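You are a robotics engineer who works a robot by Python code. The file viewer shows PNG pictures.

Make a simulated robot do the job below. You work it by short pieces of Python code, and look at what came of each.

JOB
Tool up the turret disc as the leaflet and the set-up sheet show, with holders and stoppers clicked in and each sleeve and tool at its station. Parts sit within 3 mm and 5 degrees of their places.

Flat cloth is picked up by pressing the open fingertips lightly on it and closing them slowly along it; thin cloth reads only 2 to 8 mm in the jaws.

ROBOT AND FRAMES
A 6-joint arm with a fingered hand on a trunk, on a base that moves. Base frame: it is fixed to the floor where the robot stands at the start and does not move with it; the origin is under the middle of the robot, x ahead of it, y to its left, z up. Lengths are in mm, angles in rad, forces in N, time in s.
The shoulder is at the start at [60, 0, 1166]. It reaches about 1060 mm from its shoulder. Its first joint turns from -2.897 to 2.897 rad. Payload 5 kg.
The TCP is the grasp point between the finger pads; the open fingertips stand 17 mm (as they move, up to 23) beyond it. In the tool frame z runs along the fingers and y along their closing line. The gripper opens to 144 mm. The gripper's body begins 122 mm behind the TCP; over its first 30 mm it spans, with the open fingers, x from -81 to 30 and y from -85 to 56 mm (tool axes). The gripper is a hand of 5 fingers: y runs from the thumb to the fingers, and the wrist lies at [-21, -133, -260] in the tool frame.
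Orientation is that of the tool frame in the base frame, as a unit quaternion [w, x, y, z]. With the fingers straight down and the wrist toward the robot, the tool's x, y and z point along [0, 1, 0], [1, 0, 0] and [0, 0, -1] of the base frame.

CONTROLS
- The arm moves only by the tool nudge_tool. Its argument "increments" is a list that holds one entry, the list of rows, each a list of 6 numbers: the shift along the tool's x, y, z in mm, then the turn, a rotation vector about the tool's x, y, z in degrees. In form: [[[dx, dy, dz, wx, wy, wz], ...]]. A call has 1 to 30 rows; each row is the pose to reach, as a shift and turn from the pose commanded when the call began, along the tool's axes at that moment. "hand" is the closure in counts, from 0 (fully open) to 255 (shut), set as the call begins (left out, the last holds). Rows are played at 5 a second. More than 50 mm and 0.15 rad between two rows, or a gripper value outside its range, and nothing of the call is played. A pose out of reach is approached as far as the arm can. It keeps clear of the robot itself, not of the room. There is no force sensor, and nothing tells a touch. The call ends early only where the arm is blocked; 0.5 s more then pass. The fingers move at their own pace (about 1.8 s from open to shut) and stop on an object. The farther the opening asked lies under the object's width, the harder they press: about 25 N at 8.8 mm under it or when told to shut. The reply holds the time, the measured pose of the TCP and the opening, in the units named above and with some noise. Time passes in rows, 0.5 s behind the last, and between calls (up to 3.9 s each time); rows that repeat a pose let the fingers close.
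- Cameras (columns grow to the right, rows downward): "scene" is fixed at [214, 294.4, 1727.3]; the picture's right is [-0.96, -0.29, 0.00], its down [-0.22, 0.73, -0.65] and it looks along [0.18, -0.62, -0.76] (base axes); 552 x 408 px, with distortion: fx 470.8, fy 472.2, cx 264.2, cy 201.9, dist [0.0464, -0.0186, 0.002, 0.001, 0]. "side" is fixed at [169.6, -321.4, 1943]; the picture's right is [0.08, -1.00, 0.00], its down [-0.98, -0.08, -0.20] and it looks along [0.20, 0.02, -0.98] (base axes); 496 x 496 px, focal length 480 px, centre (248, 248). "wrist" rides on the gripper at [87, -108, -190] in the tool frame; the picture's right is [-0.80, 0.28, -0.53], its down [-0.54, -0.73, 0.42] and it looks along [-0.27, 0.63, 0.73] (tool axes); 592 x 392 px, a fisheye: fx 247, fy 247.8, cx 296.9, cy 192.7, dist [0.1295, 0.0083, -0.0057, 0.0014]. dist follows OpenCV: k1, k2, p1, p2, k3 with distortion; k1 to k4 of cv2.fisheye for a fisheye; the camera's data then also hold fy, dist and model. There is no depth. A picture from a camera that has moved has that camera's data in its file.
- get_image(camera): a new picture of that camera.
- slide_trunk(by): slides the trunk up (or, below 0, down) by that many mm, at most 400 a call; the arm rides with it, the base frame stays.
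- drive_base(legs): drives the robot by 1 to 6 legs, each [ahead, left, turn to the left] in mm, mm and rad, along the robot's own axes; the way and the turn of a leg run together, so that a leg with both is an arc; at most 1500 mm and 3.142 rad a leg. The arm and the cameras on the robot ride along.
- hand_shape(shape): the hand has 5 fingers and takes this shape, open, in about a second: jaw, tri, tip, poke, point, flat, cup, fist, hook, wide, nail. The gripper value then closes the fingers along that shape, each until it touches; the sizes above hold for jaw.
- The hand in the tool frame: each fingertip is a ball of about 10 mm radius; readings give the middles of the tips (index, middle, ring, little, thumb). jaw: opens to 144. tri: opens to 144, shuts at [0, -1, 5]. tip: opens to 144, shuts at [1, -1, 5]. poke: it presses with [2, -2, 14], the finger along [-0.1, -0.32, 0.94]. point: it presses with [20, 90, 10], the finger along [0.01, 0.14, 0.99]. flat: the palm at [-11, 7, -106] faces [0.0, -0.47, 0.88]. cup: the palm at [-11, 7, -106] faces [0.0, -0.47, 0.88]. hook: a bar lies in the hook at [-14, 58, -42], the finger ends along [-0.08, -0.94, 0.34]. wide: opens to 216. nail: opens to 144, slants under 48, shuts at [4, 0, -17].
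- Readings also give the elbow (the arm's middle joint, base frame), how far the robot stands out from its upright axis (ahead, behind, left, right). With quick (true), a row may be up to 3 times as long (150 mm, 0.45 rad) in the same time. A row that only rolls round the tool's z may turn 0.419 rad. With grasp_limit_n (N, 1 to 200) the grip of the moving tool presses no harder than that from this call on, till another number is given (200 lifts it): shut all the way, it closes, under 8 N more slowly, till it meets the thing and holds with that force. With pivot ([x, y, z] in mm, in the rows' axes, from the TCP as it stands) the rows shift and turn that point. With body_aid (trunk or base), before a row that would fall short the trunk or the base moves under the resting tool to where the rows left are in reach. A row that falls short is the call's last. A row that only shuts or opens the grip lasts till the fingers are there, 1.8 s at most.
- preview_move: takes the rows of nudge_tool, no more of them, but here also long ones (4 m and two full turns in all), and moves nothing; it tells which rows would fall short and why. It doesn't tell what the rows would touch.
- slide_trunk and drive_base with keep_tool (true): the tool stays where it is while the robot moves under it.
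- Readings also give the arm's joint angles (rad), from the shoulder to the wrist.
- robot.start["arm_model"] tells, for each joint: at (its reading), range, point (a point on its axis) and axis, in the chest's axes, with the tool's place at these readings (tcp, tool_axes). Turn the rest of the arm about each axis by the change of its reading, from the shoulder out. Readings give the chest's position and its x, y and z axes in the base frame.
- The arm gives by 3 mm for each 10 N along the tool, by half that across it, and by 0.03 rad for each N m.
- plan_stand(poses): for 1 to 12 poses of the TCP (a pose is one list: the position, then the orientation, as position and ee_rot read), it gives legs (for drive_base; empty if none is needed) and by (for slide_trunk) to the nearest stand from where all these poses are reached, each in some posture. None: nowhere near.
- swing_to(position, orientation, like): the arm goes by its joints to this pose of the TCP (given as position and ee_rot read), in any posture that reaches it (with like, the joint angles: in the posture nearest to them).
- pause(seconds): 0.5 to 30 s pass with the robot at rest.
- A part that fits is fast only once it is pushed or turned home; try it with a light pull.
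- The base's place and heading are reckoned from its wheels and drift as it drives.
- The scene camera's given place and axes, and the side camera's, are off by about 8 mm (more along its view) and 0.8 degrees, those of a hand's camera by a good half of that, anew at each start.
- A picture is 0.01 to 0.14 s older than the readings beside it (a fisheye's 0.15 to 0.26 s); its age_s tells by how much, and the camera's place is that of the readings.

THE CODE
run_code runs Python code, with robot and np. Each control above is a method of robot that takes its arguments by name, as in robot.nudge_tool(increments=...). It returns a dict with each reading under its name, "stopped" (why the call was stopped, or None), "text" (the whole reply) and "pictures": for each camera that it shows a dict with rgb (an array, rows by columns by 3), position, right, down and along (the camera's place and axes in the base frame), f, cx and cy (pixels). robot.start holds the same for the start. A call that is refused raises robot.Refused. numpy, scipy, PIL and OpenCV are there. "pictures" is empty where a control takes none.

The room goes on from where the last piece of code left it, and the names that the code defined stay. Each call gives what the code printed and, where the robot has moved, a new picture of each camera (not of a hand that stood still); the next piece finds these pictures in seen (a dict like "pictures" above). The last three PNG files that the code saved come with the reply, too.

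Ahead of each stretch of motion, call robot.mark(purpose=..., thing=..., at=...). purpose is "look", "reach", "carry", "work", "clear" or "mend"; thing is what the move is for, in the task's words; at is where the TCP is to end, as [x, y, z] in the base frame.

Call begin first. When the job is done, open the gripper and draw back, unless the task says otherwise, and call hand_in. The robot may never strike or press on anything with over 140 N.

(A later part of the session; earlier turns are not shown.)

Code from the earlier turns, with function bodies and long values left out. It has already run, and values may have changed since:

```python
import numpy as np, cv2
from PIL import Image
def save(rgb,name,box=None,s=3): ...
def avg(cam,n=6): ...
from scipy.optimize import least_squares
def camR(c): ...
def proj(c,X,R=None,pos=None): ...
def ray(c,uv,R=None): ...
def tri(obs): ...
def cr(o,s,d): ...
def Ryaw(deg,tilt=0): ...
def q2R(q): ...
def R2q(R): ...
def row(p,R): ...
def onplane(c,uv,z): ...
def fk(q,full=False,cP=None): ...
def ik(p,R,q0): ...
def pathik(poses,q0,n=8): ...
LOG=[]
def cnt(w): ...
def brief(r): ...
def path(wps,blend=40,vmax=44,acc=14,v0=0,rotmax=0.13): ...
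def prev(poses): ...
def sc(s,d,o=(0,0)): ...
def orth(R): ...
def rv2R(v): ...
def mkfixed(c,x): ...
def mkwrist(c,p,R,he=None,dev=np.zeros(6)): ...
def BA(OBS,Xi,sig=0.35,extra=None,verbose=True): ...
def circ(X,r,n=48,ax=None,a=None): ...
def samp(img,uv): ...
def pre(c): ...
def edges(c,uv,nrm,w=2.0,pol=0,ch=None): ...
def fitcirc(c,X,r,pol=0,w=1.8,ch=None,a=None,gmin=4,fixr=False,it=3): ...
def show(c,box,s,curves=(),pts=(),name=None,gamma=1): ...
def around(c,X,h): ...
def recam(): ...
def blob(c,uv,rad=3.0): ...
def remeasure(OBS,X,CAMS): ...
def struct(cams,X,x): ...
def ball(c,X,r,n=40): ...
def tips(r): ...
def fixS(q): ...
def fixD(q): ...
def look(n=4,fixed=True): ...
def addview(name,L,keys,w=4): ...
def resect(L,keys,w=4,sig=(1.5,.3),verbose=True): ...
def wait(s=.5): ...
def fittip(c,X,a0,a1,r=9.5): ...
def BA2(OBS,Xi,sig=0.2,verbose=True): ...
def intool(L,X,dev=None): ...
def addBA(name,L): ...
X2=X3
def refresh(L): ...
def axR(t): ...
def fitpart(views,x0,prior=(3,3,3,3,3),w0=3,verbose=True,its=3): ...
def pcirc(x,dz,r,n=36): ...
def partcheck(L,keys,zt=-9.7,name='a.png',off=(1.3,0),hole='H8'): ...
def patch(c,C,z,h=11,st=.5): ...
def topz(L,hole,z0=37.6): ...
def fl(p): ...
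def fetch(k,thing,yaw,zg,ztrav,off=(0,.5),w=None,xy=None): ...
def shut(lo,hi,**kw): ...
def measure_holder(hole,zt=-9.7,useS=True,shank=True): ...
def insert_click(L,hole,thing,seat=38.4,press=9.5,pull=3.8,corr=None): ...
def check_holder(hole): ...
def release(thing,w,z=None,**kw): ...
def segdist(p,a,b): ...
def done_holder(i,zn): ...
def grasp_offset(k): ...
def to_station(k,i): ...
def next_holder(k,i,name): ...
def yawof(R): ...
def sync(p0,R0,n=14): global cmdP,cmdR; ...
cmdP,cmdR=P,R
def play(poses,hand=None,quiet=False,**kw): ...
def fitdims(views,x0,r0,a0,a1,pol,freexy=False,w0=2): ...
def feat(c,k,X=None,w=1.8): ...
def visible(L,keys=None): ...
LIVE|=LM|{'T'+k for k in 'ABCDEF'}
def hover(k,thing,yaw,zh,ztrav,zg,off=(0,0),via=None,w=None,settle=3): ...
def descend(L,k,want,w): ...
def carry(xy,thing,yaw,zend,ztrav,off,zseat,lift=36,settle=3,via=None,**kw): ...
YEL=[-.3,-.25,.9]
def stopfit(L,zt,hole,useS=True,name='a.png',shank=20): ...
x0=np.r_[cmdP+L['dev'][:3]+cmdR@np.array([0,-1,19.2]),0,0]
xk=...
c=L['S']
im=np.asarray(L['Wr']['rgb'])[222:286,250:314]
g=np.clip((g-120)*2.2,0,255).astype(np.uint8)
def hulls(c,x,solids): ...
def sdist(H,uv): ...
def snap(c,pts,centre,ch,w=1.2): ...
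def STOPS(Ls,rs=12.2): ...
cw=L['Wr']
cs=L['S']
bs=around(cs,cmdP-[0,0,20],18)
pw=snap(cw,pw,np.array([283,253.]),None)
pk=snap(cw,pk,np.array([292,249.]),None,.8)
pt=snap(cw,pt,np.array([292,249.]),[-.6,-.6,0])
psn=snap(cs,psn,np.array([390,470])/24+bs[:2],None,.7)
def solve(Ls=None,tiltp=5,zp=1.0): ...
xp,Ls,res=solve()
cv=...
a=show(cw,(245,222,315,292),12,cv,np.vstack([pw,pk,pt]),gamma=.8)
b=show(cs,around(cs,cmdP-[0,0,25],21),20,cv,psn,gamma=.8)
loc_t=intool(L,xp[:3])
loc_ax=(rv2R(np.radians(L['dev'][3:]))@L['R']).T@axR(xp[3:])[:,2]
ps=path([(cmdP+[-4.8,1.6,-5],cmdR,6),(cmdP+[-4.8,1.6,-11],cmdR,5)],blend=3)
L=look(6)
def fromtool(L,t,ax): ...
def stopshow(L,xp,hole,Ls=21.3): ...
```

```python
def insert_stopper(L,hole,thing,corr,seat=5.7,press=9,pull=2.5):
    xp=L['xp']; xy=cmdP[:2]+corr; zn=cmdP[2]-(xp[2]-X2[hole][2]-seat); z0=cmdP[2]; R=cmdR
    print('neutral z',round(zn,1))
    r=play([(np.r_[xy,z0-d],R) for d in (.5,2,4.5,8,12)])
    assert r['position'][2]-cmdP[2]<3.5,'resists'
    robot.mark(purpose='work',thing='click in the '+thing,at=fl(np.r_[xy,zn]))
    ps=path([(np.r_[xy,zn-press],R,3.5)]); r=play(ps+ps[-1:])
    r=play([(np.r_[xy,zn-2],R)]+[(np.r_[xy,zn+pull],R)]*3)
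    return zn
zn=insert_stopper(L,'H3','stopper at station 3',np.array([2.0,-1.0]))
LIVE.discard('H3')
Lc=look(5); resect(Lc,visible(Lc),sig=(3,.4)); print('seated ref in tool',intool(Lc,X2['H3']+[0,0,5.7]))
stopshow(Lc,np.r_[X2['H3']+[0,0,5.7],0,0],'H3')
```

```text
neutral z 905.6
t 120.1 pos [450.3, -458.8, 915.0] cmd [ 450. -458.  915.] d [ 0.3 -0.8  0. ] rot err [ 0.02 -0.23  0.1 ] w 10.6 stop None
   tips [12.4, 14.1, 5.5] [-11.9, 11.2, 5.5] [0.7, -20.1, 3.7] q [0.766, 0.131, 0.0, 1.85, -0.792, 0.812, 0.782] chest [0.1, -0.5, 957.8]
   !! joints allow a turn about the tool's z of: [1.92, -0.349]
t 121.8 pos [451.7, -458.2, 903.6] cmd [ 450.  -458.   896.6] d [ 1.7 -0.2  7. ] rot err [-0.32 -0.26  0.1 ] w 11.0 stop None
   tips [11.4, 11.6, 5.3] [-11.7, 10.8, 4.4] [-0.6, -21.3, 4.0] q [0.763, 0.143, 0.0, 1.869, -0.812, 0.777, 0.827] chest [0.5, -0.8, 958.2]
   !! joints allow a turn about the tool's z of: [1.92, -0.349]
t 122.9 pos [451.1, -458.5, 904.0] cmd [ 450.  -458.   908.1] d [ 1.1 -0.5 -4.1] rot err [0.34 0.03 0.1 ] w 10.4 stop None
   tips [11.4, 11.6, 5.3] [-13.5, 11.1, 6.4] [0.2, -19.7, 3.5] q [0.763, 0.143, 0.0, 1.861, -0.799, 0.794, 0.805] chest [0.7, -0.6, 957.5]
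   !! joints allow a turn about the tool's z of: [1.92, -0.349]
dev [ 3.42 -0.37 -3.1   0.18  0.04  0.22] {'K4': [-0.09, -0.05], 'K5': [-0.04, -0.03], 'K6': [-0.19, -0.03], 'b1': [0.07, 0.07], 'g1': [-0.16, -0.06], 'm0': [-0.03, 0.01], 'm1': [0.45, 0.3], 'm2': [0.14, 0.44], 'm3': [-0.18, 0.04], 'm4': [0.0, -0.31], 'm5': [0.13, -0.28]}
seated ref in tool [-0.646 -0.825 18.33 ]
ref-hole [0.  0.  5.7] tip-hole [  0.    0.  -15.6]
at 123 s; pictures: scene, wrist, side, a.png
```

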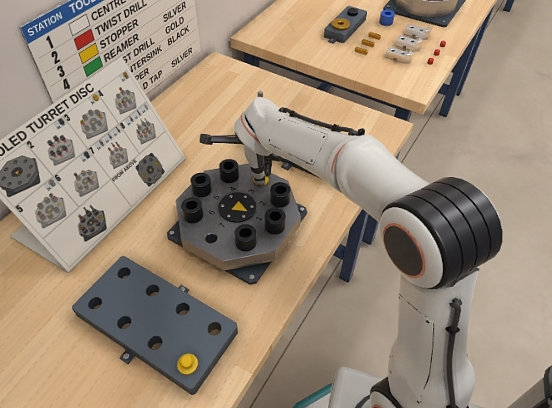

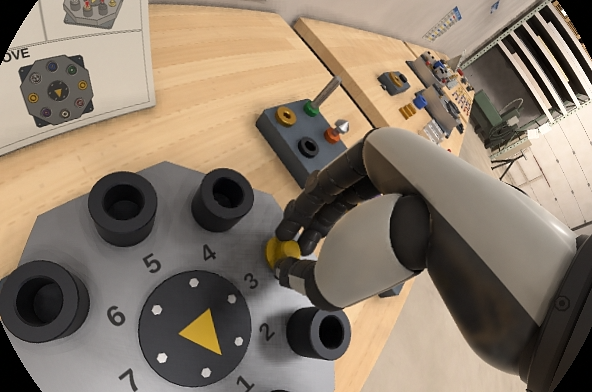

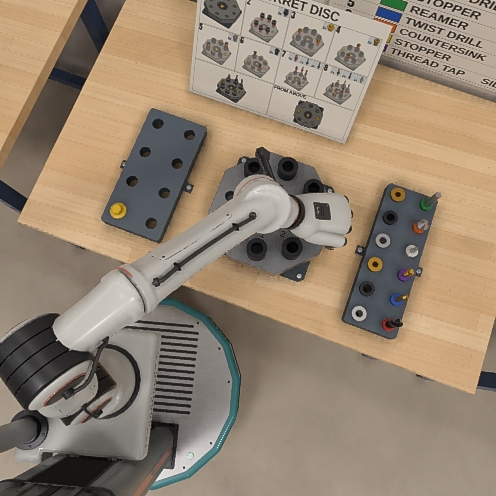

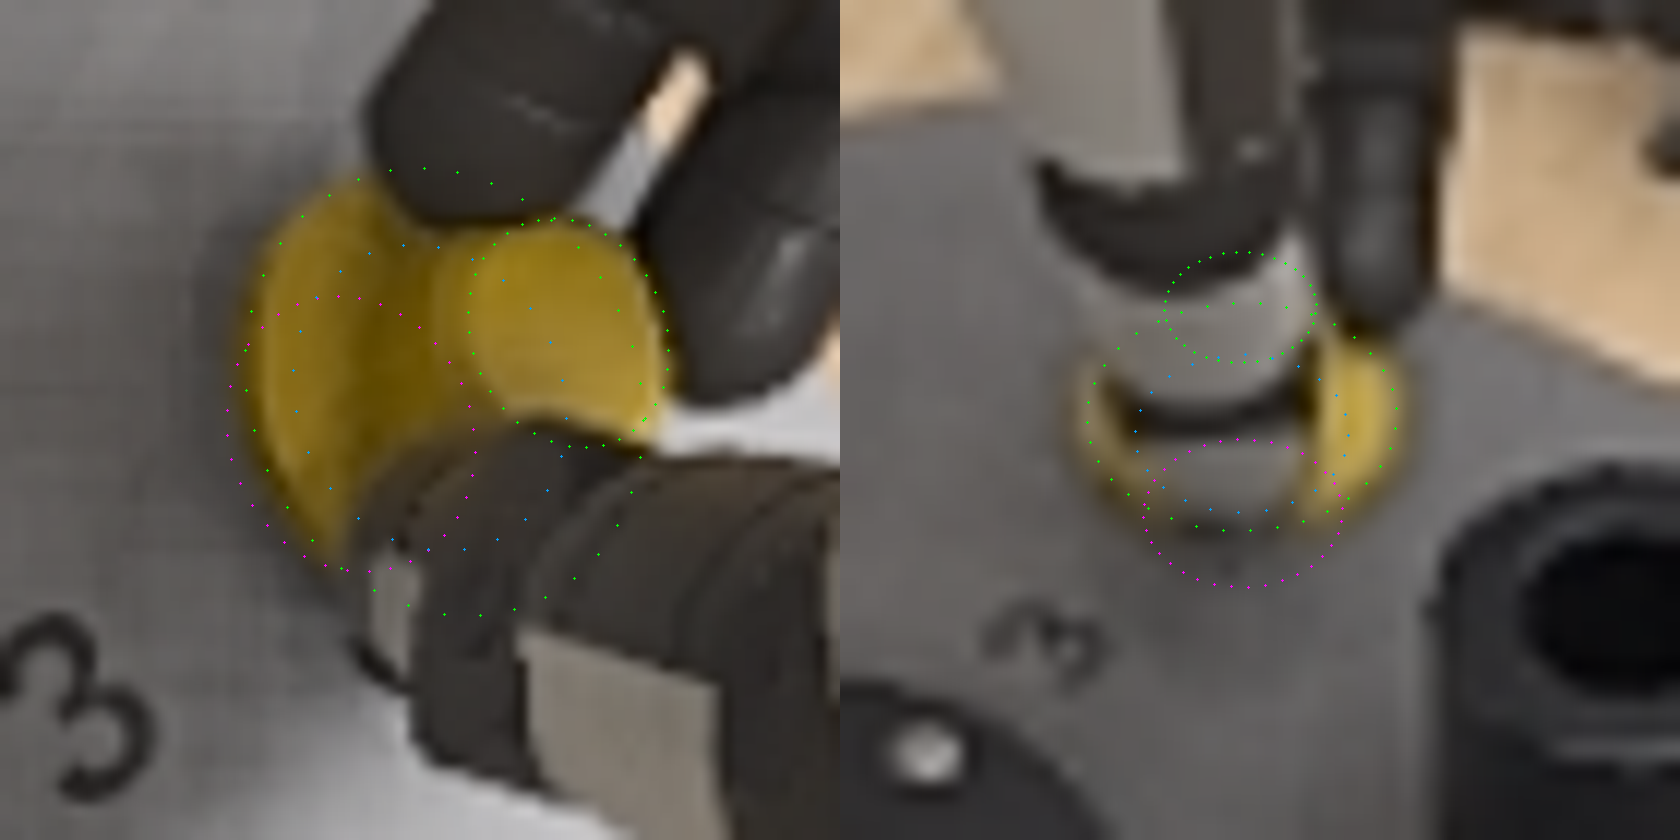

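```python
release('stopper at station 3',36,z=zn-1)
X2['s3']=X2['H3']+[0,0,5.7]
Y7=-88
hover('sA','second stopper',Y7,886,948,874.5,via=(np.r_[500,-250,948],Ryaw(-84)))
L=look(5); resect(L,visible(L)); print('in tool',intool(L,X2['sA']))
c=L['Wr']; k='sA'
show(c,(220,170,360,330),6,[circ(X2[k],19.2),(circ(X2[k]+[0,0,14],11,24),0)],name='a.png',gamma=.8);
```

```text
t 124.0 pos [450.9, -458.4, 904.4] cmd [ 450.  -458.   904.6] d [ 0.9 -0.4 -0.2] rot err [ 0.24 -0.09  0.1 ] w 35.2 stop None
   tips [12.3, 27.8, 4.0] [-12.7, 26.9, 6.0] [0.2, -30.5, 3.0] q [0.763, 0.141, 0.0, 1.864, -0.803, 0.791, 0.81] chest [-0.0, -1.3, 957.5]
   !! joints allow a turn about the tool's z of: [1.92, -0.349]
t 128.9 pos [455.8, 1.4, 885.7] cmd [456.2   1.3 886. ] d [-0.4  0.1 -0.3] rot err [-0.    0.23 -0.05] w 38.5 stop None
   tips [12.3, 27.8, 4.0] [-12.3, 28.8, 6.8] [0.1, -30.2, 3.9] q [-0.344, -0.063, 0.0, 2.145, -1.103, 1.6, 1.641] chest [-0.5, 0.6, 958.1]
   !! joints allow a turn about the tool's z of: [2.269, -1.222]
dev [ 1.55 -0.8   0.29 -0.14  0.53 -0.05] {'H7': [0.23, 0.15], 'K1': [-0.12, 0.02], 'K2': [-0.29, 0.01], 'K4': [-0.15, -0.02], 'K5': [-0.01, 0.32], 'K6': [-0.1, 0.18], 'K8': [-0.02, 0.14], 'TA': [-0.03, -0.12], 'TB': [-0.16, 0.04], 'TC': [-0.05, -0.07], 'TD': [-0.09, 0.25], 'TE': [0.08, -0.31], 'TF': [-0.16, 0.17], 'm0': [0.08, 0.04], 'm1': [0.47, -0.24], 'm2': [0.41, -0.14], 'm3': [0.24, -0.23], 'm4': [-0.03, -0.5], 'm5': [0.43, -0.0], 'p6': [-0.43, 0.08], 'tl': [0.1, 0.0], 'v1': [0.01, 0.1], 'v2': [-0.11, -0.06]}
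in tool [-1.243 -0.912 29.875]
at 129 s; pictures: scene, wrist, side, a.png
```

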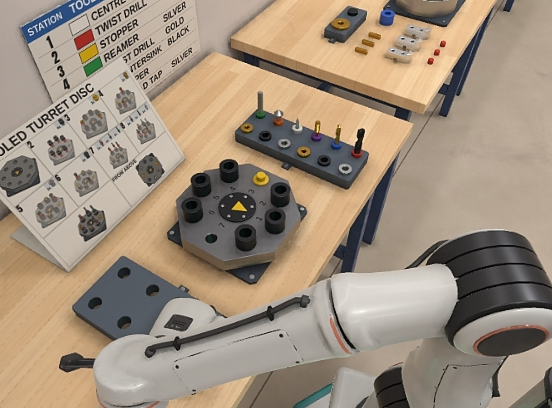

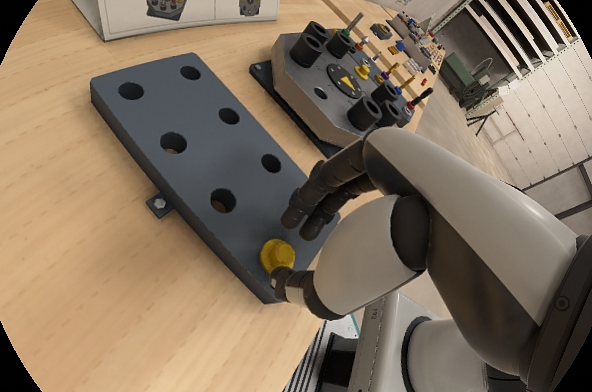

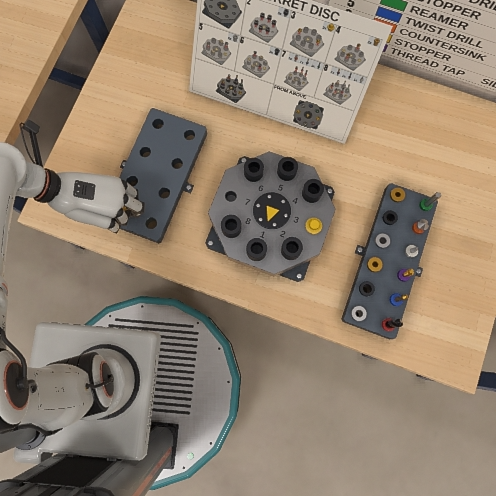

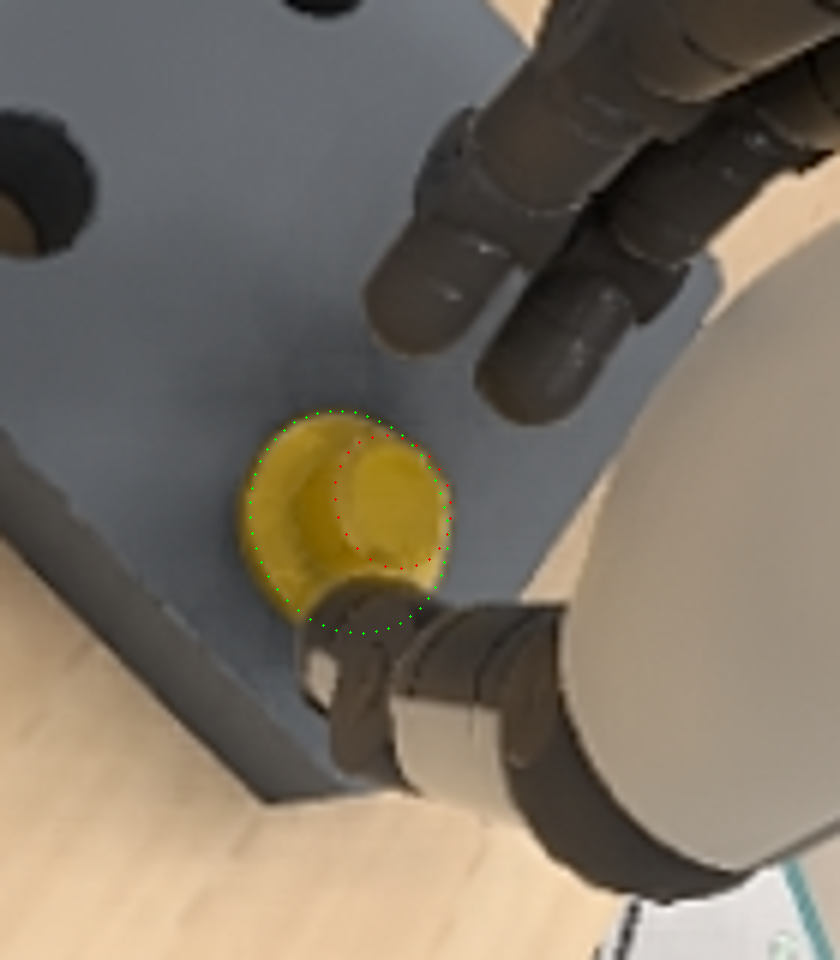

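```python
descend(L,'sA',(-.7,0.0,19.8),36)
shut(8,24)
Lg=look(4,False); LIVE.discard('sA'); resect(Lg,visible(Lg),sig=(3,.4),verbose=False); o=intool(Lg,X2['sA']); print('in tool',o)
carry(X2['H7'][:2]-[2.2,-.5],'stopper for station 7',Y7,881.1+21.3+6+o[2],948,(-.6,-.5),905,lift=26)
L=look(6); resect(L,visible(L),sig=(3,.4))
stopshow(L,fromtool(L,np.array([-.5,-.5,o[2]]),np.array([0,0,-1.])),'H7')
```

```text
move [ -0.57   0.89 -10.08]
t 129.8 pos [456.3, 2.8, 877.9] cmd [455.7   2.2 875.9] d [0.6 0.6 2. ] rot err [-0.01  0.34 -0.05] w 38.5 stop None
   tips [12.3, 27.8, 4.0] [-12.3, 28.8, 6.8] [0.1, -30.2, 3.9] q [-0.349, -0.051, 0.0, 2.157, -1.096, 1.58, 1.667] chest [-0.4, 0.6, 958.1]
   !! joints allow a turn about the tool's z of: [2.269, -1.222]
t 131.7 pos [454.9, 2.3, 877.7] cmd [455.7   2.2 875.9] d [-0.8  0.1  1.8] rot err [-0.01  0.34 -0.05] w 10.3 stop None
   tips [13.1, 13.9, 4.8] [-13.3, 11.6, 5.8] [-0.3, -18.5, 4.8] q [-0.349, -0.052, 0.0, 2.155, -1.098, 1.581, 1.665] chest [-0.6, 0.6, 958.2]
   !! joints allow a turn about the tool's z of: [2.269, -1.222]
in tool [-0.464  0.127 22.119]
t 135.4 pos [507.7, -260.3, 930.8] cmd [ 505.5 -261.3  930.5] d [2.2 1.  0.3] rot err [ 0.11  0.12 -0.05] w 0.2 stop None
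   tips [11.4, 6.7, 6.4] [-12.8, 6.0, 4.7] [0.5, -8.9, 4.6] q [0.297, 0.017, 0.0, 1.944, -1.054, 1.253, 1.21] chest [-0.1, -0.3, 957.1]
   !! joints allow a turn about the tool's z of: [2.967, -0.873]
dev [ 2.98 -0.19 -0.35 -0.08  0.05  0.09] {'K4': [-0.32, -0.19], 'K5': [0.23, -0.1], 'K6': [-0.25, 0.61], 'TB': [-0.25, -0.22], 'TD': [0.1, 0.08], 'b1': [0.16, 0.06], 'g1': [0.06, 0.12], 'p6': [-0.17, -0.05], 'tr': [0.77, -0.08]}
ref-hole [ 0.86  0.28 26.96] tip-hole [0.84 0.25 5.66]
at 135 s; pictures: scene, wrist, side, a.png
```

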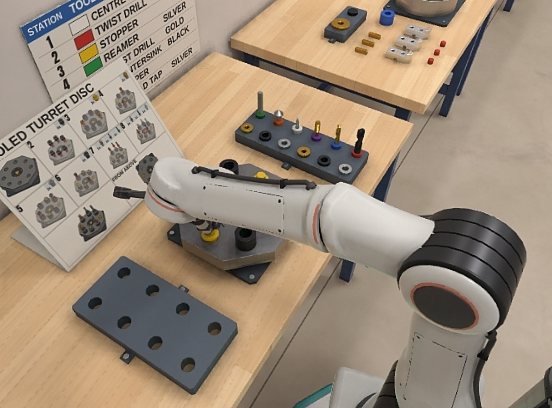

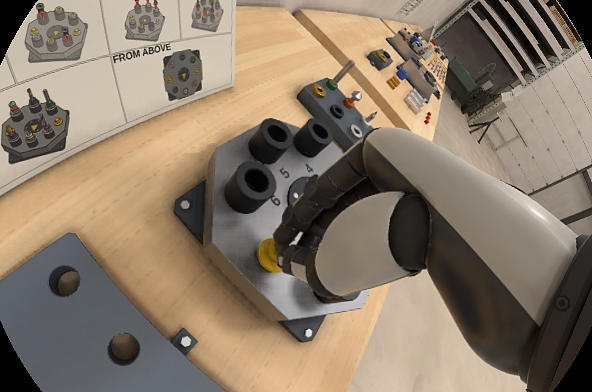

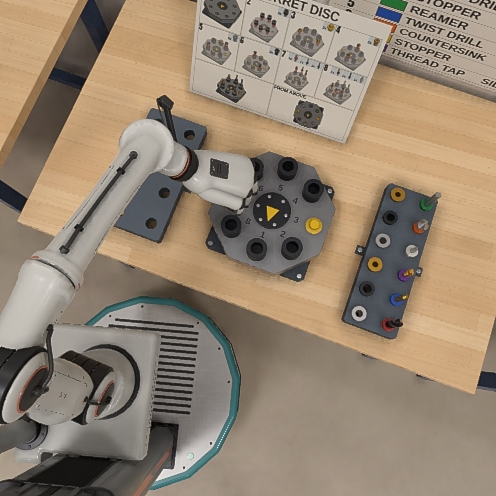

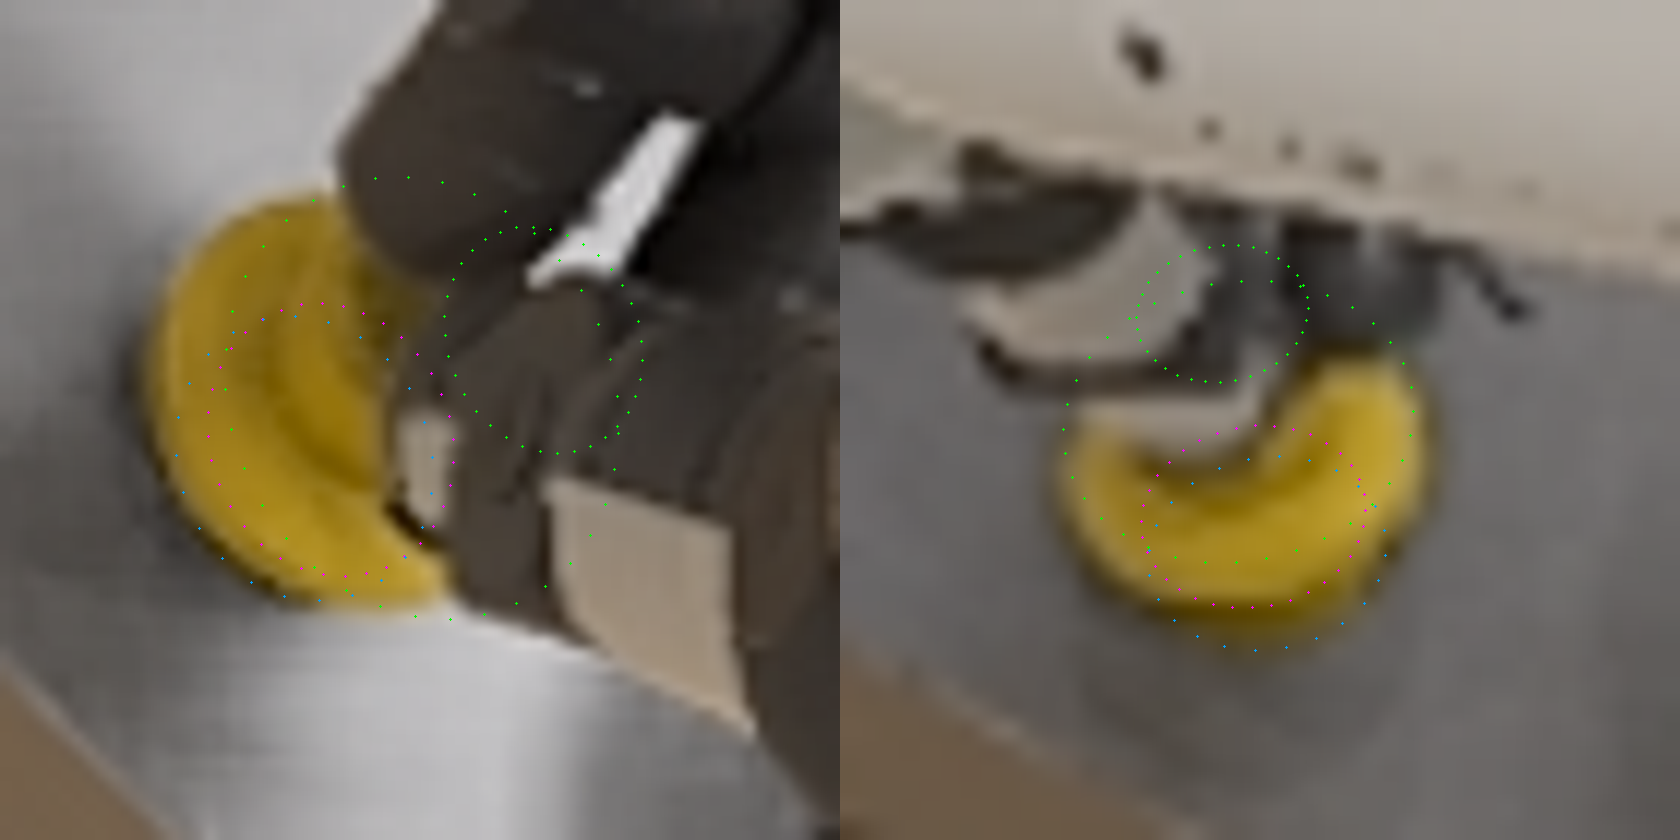

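```python
SW=[(.4,19,-110,70,-1),(2.3,11.1,-60,30,1)]
SS=[(.4,19,-100,135,-1),(2.3,11.1,-30,70,1)]
def fitpart(views,x0,prior=(3,3,3,3,3),w0=3,verbose=True,its=3,xs=None):
    x=np.array(x0 if xs is None else xs,float)
    for it in range(its):
        M=[]
        for c,cs,wt in views:
            az=np.arctan2(*(c['position']-x[:3])[1::-1])
            for dz,r,a0,a1,pol in cs:
                a=az+np.radians(np.arange(a0,a1,7.5)); loc=circ([0,0,dz],r,a=a); R=axR(x[3:])
                uv=proj(c,loc@R.T+x[:3]); t=proj(c,circ([0,0,dz],r,a=a+.01)@R.T+x[:3])-uv
                n=np.stack([t[:,1],-t[:,0]],1); n/=np.linalg.norm(n,axis=1)[:,None]
                dr=proj(c,circ([0,0,dz],r+1,a=a)@R.T+x[:3])-uv; n*=np.sign((n*dr).sum(1))[:,None]
                ww=(w0 if it==0 else 1.3)*(1 if c.get('model')=='fisheye' else .6)+.3
                d,g=edges(c,uv,n,ww,pol if np.isscalar(pol) else 0,None if np.isscalar(pol) else pol); m=g>3
                if m.sum()>1: M.append((c,loc[m],(uv+n*d[:,None])[m],n[m],wt,(dz,r)))
        def f(y,det=False):
            R=axR(y[3:]); rs=[((proj(c,loc@R.T+y[:3])-u)*n).sum(1)*wt for c,loc,u,n,wt,_ in M]
            if det: return rs
            e=np.concatenate(rs)/.35; e=np.sign(e)*1.2*np.sqrt(np.log1p((e/1.2)**2))
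            return np.r_[.6*e,(y-x0)/np.array(prior)]
        s=least_squares(f,x); x=s.x
    if verbose:
        print('part',x.round(2),' '.join('%s n%d %.2f/%.2f;'%(m[5],len(r),np.median(r),np.median(np.abs(r-np.median(r)))) for m,r in zip(M,f(x,True))))
    return x,M
for z in (10,14,18):
    xp,M=fitpart([(L['Wr'],SW,1),(L['S'],SS,1)],np.r_[X2['H7']+[0,0,z],0,0],prior=(6,6,10,15,15),w0=5,its=5)
    print((xp[:3]-X2['H7']).round(1))
stopshow(L,xp,'H7')
print(LOG[-1]['position'],[t.round(1) for t in tips(LOG[-1])])
```

```text
part [ 509.81 -263.85  895.36   -4.48    3.38] (0.4, 19) n15 -0.65/0.53; (2.3, 11.1) n10 0.37/0.53; (0.4, 19) n28 -0.17/0.14; (2.3, 11.1) n14 0.28/0.14;
[ 2.7 -2.5 14.3]
part [ 509.79 -263.81  895.42   -4.56    3.51] (0.4, 19) n15 -0.62/0.53; (2.3, 11.1) n10 0.36/0.56; (0.4, 19) n28 -0.17/0.14; (2.3, 11.1) n14 0.28/0.14;
[ 2.7 -2.5 14.3]
part [ 509.76 -263.76  895.65   -4.32    2.95] (0.4, 19) n15 -0.57/0.64; (2.3, 11.1) n12 0.25/0.47; (0.4, 19) n28 -0.20/0.14; (2.3, 11.1) n14 0.24/0.12;
[ 2.6 -2.4 14.6]
ref-hole [ 2.65 -2.43 14.55] tip-hole [ 1.55 -4.04 -6.66]
[507.7, -260.3, 930.8] [array([ 517.2, -267.6,  924.1]), array([ 493. , -267.8,  925.8]), array([ 469.2, -252.4, 1010. ]), array([ 454.7, -250.9, 1018.9]), array([ 505.7, -252.4,  925.9])]
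at 135 s; pictures: a.png
```

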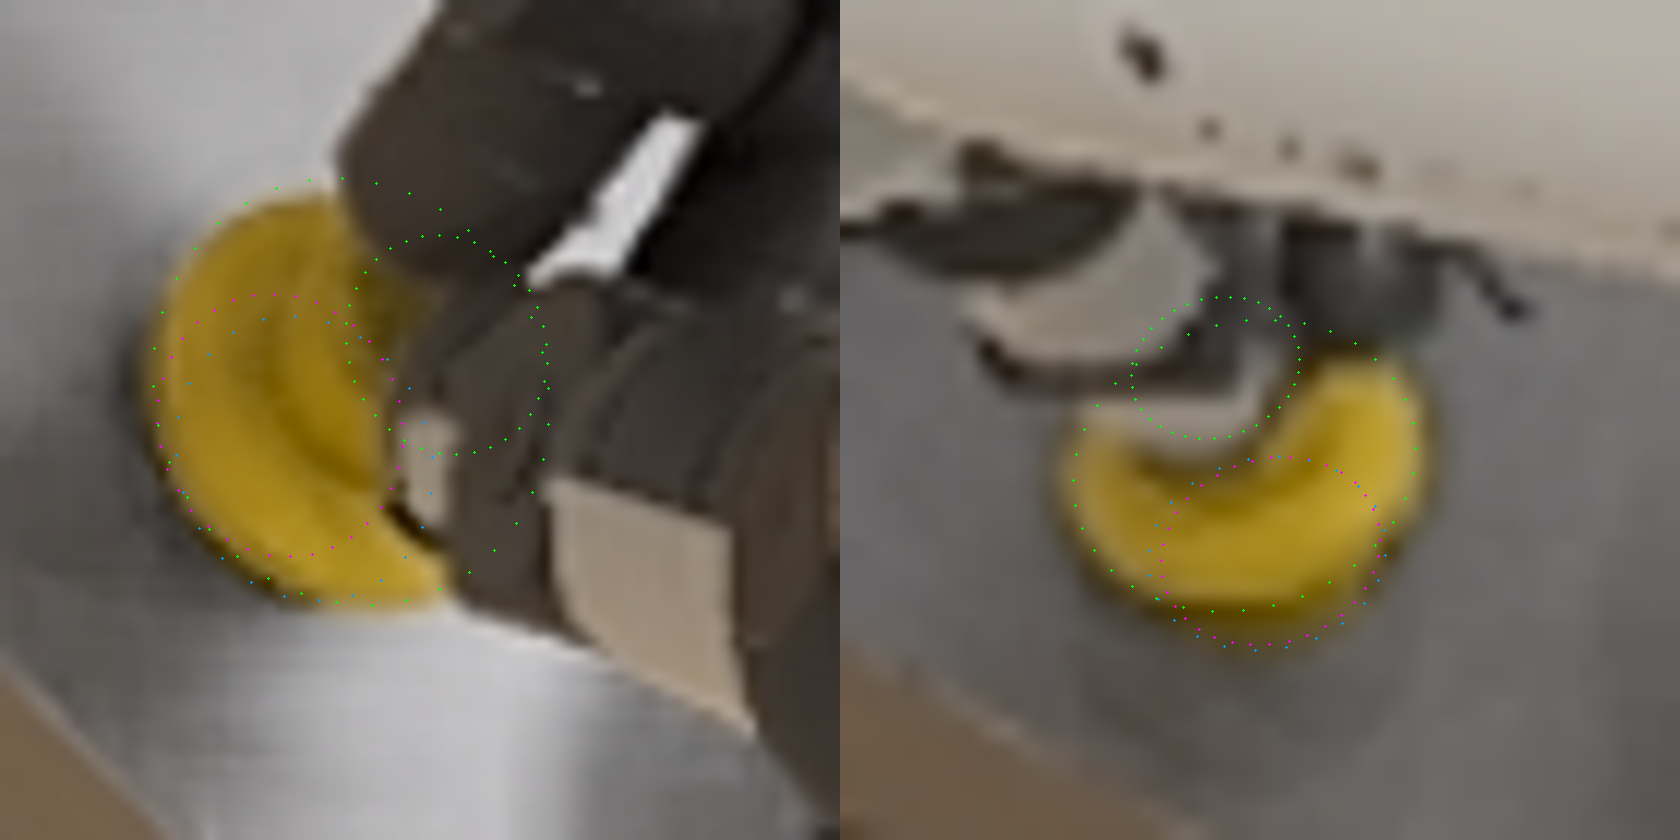

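```python
wait()
L=look(6); resect(L,visible(L),sig=(3,.4))
for z in (6,14):
    xp,M=fitpart([(L['Wr'],SW,1),(L['S'],SS,1)],np.r_[X2['H7']+[0,0,z],0,0],prior=(2,2,10,5,5),w0=5,its=5)
    print((xp[:3]-X2['H7']).round(1))
stopshow(L,xp,'H7')
```

```text
t 135.9 pos [507.7, -260.3, 930.8] cmd [ 505.5 -261.3  930.5] d [2.2 1.  0.3] rot err [ 0.11  0.12 -0.05] w 0.2 stop None
   tips [13.1, 5.2, 5.1] [-12.6, 4.0, 3.5] [1.1, -6.0, 2.6] q [0.297, 0.017, 0.0, 1.944, -1.054, 1.253, 1.21] chest [-0.1, -0.3, 957.1]
dev [ 2.79 -0.11 -0.35 -0.08  0.    0.07] {'K4': [-0.28, -0.11], 'K5': [0.18, -0.12], 'K6': [-0.21, 0.48], 'TB': [-0.22, -0.27], 'TD': [0.09, 0.15], 'b1': [0.23, 0.1], 'g1': [0.0, 0.05], 'p6': [-0.17, -0.03], 'tr': [0.74, -0.13]}
part [ 509.99 -264.31  894.95   -3.26    0.77] (0.4, 19) n18 -0.86/0.69; (2.3, 11.1) n10 0.29/0.21; (0.4, 19) n28 -0.23/0.18; (2.3, 11.1) n14 0.20/0.11;
[ 2.9 -3.  13.9]
part [ 510.   -264.38  894.84   -2.38    0.52] (0.4, 19) n17 -0.83/0.59; (2.3, 11.1) n8 0.34/0.03; (0.4, 19) n28 -0.24/0.19; (2.3, 11.1) n14 0.19/0.13;
[ 2.9 -3.  13.7]
ref-hole [ 2.88 -3.05 13.75] tip-hole [ 2.69 -3.93 -7.53]
at 136 s; pictures: scene, wrist, side, a.png
```

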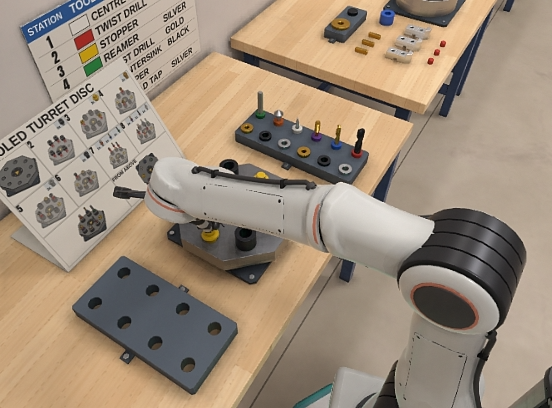

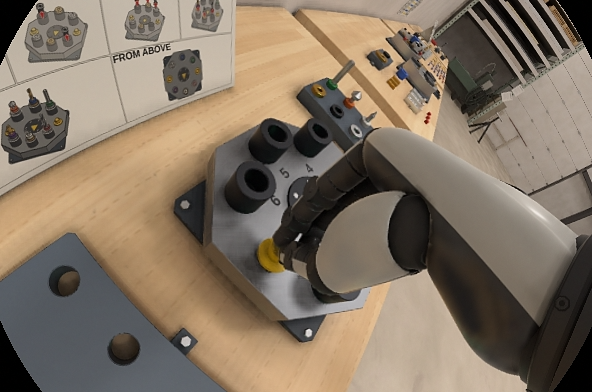

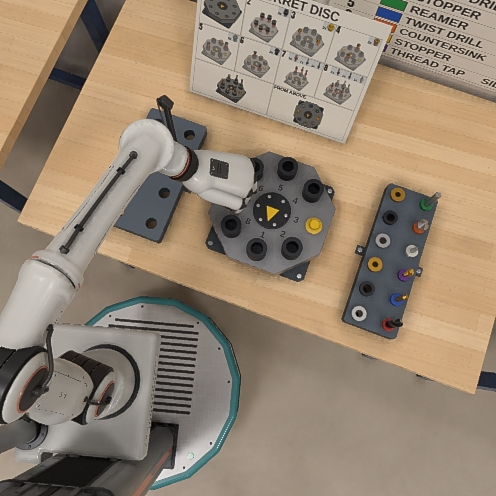

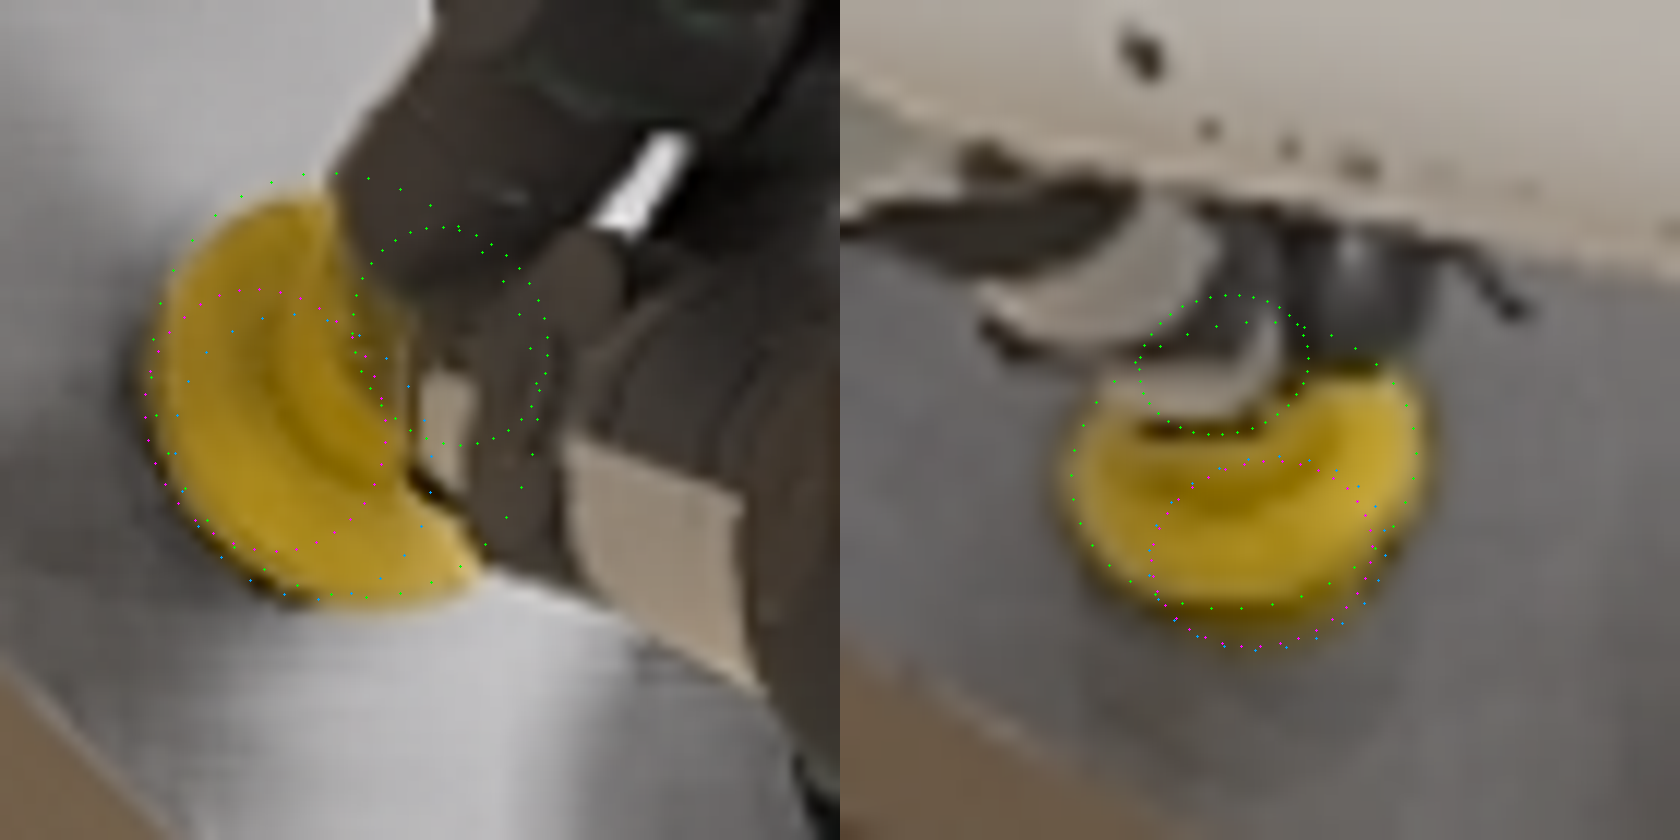

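```python
robot.mark(purpose='mend',thing='stopper that slipped into hole 7',at=fl(np.r_[cmdP[:2],915]))
r=play([(cmdP.copy(),cmdR)]*1,hand=cnt(42))
L=look(6); resect(L,visible(L),sig=(3,.4))
SW=[(.4,19,-180,0,-1),(.4,19,100,180,-1),(2.3,11.1,-60,20,1),(16.4,9.1,-180,180,-1)]
for z in (10,17):
    xp,M=fitpart([(L['Wr'],SW,1),(L['S'],SS,1)],np.r_[X2['H7']+[0,0,z],0,0],prior=(2,2,10,8,8),w0=4,its=5)
    print((xp[:3]-X2['H7']).round(1))
stopshow(L,xp,'H7')
```

```text
t 137.2 pos [507.7, -260.3, 930.8] cmd [ 505.5 -261.3  930.5] d [2.2 1.  0.3] rot err [ 0.11  0.12 -0.05] w 41.6 stop None
   tips [12.6, 31.2, 4.9] [-11.2, 31.1, 4.7] [0.4, -31.9, 4.9] q [0.297, 0.017, 0.0, 1.944, -1.054, 1.253, 1.21] chest [-0.1, -0.3, 957.1]
   !! joints allow a turn about the tool's z of: [2.967, -0.873]
dev [ 2.82 -0.13 -0.42 -0.08  0.    0.07] {'K4': [-0.21, -0.12], 'K5': [0.12, -0.14], 'K6': [-0.18, 0.54], 'TB': [-0.24, -0.26], 'TD': [0.09, 0.13], 'b1': [0.2, 0.12], 'g1': [0.01, 0.04], 'p6': [-0.16, 0.0], 'tr': [0.75, -0.15]}
part [ 509.35 -262.68  893.92    2.53    7.89] (0.4, 19) n17 0.05/0.30; (0.4, 19) n3 0.97/0.43; (2.3, 11.1) n10 0.72/0.76; (16.4, 9.1) n43 -0.13/0.45; (0.4, 19) n23 -0.26/0.19; (2.3, 11.1) n14 0.42/0.16;
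[ 2.2 -1.3 12.8]
part [ 509.44 -262.42  894.26    2.73    7.98] (0.4, 19) n18 0.03/0.31; (0.4, 19) n3 1.01/0.45; (2.3, 11.1) n9 0.13/1.19; (16.4, 9.1) n43 -0.11/0.44; (0.4, 19) n23 -0.33/0.21; (2.3, 11.1) n14 0.36/0.16;
[ 2.3 -1.1 13.2]
ref-hole [ 2.33 -1.09 13.17] tip-hole [-0.63 -0.08 -7.9 ]
at 137 s; pictures: scene, wrist, side, a.png
```

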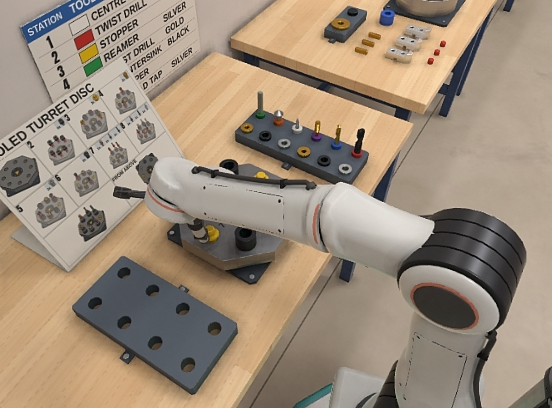

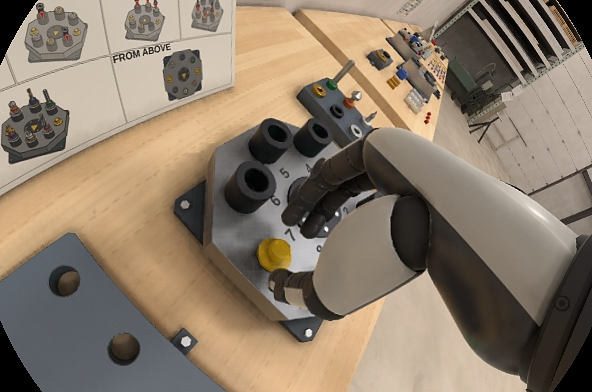

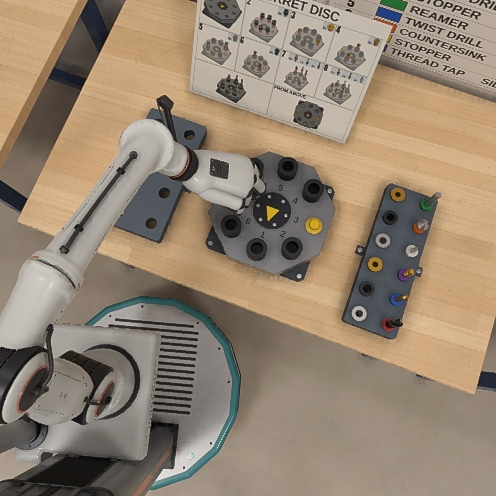

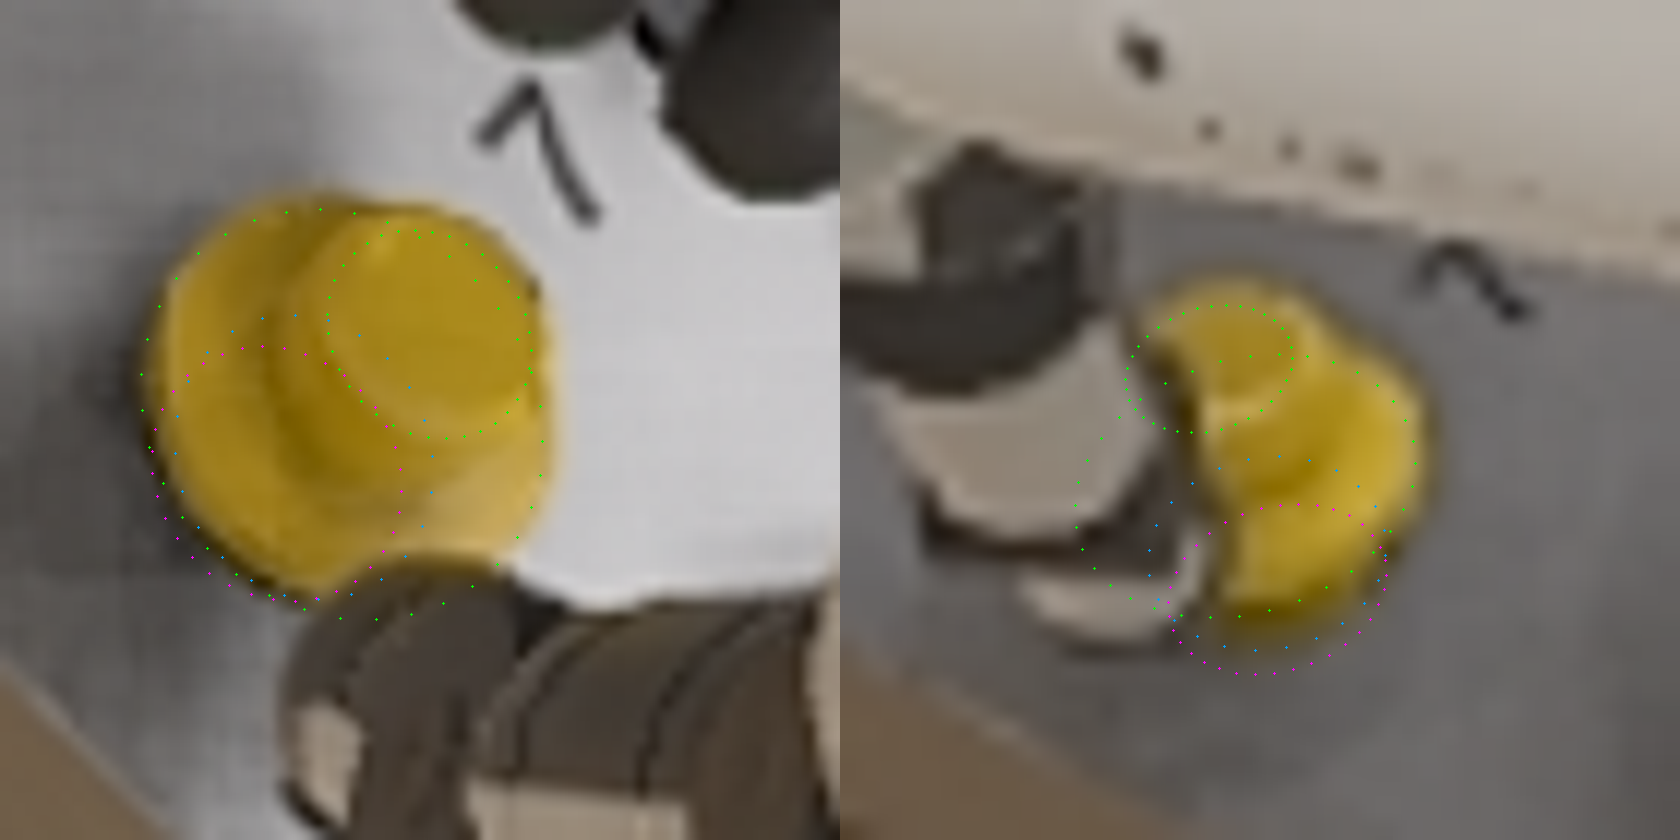

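```python
bs=around(L['S'],cmdP-[0,0,25],21)
kt,e=tri([(L['Wr'],np.array([245,222])+np.array([433,322])/12),(L['S'],np.array(bs[:2])+np.array([1228-840,348])/20)]); print(kt-X2['H7'],e)
fc,e=tri([(L['Wr'],np.array([245,222])+np.array([358,398])/12),(L['S'],np.array(bs[:2])+np.array([1245-840,472])/20)]); print(fc-X2['H7'],e)
ax=(kt-fc)/np.linalg.norm(kt-fc); print(ax,np.linalg.norm(kt-fc))
SW=[(.6,19,-120,0,[-.5,-.4,.5]),(.6,19,90,150,YEL),(13.8,10.9,150,260,YEL),(2.3,11.1,-60,20,1)]
SS=[(.6,19,0,135,-1),(2.3,11.1,0,60,1),(14.5,10.5,140,215,[-.5,-.4,.5])]
xp,M=fitpart([(L['Wr'],SW,1),(L['S'],SS,1)],np.r_[fc,6,6],prior=(2,2,3,8,8),w0=2.5,its=4)
stopshow(L,xp,'H7')
```

```text
[ 4.031 -4.536 28.355] [array([ 0.7 , -0.75]), array([-0.2 ,  0.43])]
[ 2.039 -1.633 12.116] [array([-0.05,  0.05]), array([ 0.02, -0.03])]
[ 0.12  -0.175  0.977] 16.616576785364547
part [ 509.44 -263.75  894.42    9.09    6.11] (0.6, 19) n14 0.08/0.24; (0.6, 19) n8 0.14/0.18; (13.8, 10.9) n15 -0.04/0.11; (2.3, 11.1) n9 -0.19/0.24; (0.6, 19) n15 -0.12/0.06; (2.3, 11.1) n8 0.11/0.02; (14.5, 10.5) n10 -0.36/0.15;
ref-hole [ 2.32 -2.42 13.33] tip-hole [ 0.06  0.93 -7.58]
at 137 s; pictures: a.png
```

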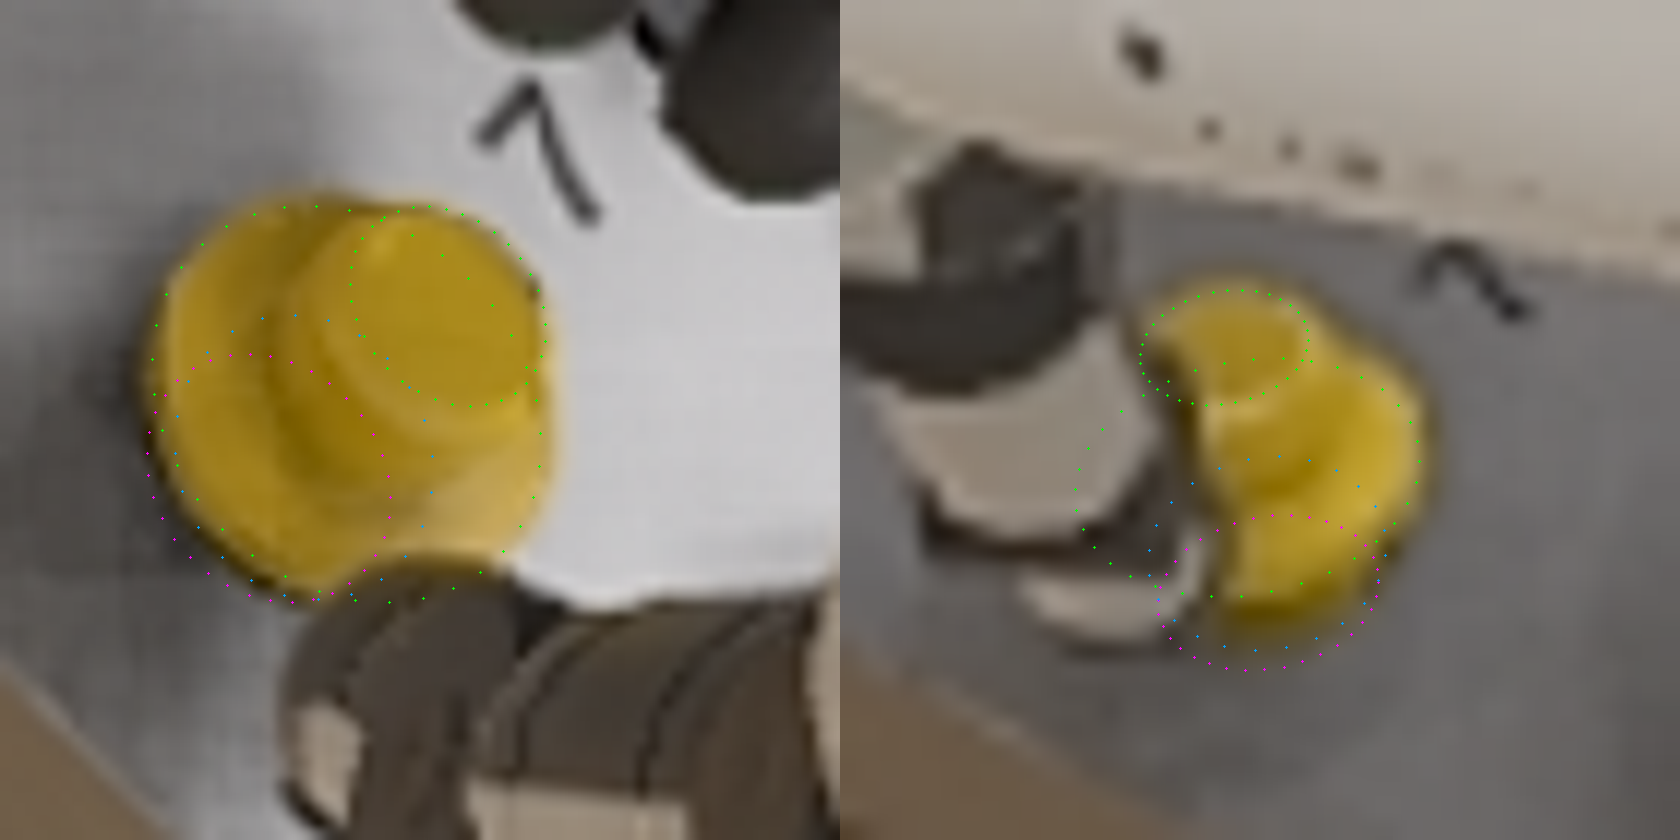

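```python
want=X2['H7']+[2.4,-2.6,12.8]
o=intool(L,want); d=cmdR@(o-np.array([-.6,0,18.3])); print(d)
ps=path([(cmdP+[d[0],d[1],d[2]*.4],cmdR,6),(cmdP+d,cmdR,5)],blend=3)
r=play(ps,hand=cnt(38))
r=play([(cmdP.copy(),cmdR)],hand=255,grasp_limit_n=16)
L=look(6); resect(L,visible(L),sig=(3,.4)); print(intool(L,want), intool(L,X2['H7']))
stopshow(L,xp.copy(),'H7')
```

```text
[  1.762  -2.42  -17.913]
t 138.4 pos [508.9, -263.3, 913.3] cmd [ 507.3 -263.7  912.6] d [1.6 0.4 0.7] rot err [ 0.11  0.12 -0.05] w 39.5 stop None
   tips [12.5, 29.1, 5.2] [-12.8, 29.7, 4.6] [0.0, -30.8, 4.1] q [0.302, 0.042, 0.0, 1.962, -1.056, 1.211, 1.251] chest [-0.0, -0.3, 957.1]
   !! joints allow a turn about the tool's z of: [2.967, -0.873]
t 140.3 pos [508.1, -262.9, 912.2] cmd [ 507.3 -263.7  912.6] d [ 0.8  0.8 -0.4] rot err [ 0.11  0.12 -0.05] w 14.4 stop None
   tips [12.4, 14.9, 4.4] [-12.6, 14.2, 5.4] [0.1, -19.1, 3.7] q [0.3, 0.04, 0.0, 1.965, -1.058, 1.21, 1.255] chest [-0.1, -0.2, 957.1]
   !! joints allow a turn about the tool's z of: [2.967, -0.873]
dev [ 2.58  0.04 -0.87 -0.04  0.09  0.09] {'K4': [0.28, 0.2], 'K5': [-0.05, 0.02], 'K6': [-0.42, 0.13], 'TB': [-0.24, -0.39], 'TD': [0.06, 0.09], 'b1': [-0.04, -0.15], 'g1': [-0.03, -0.01], 'p6': [-0.02, 0.01], 'tr': [0.83, -0.01]}
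[-0.339  0.22  17.839] [-2.624 -2.475 30.641]
ref-hole [ 2.32 -2.42 13.33] tip-hole [ 0.06  0.93 -7.58]
at 140 s; pictures: scene, wrist, side, a.png
```

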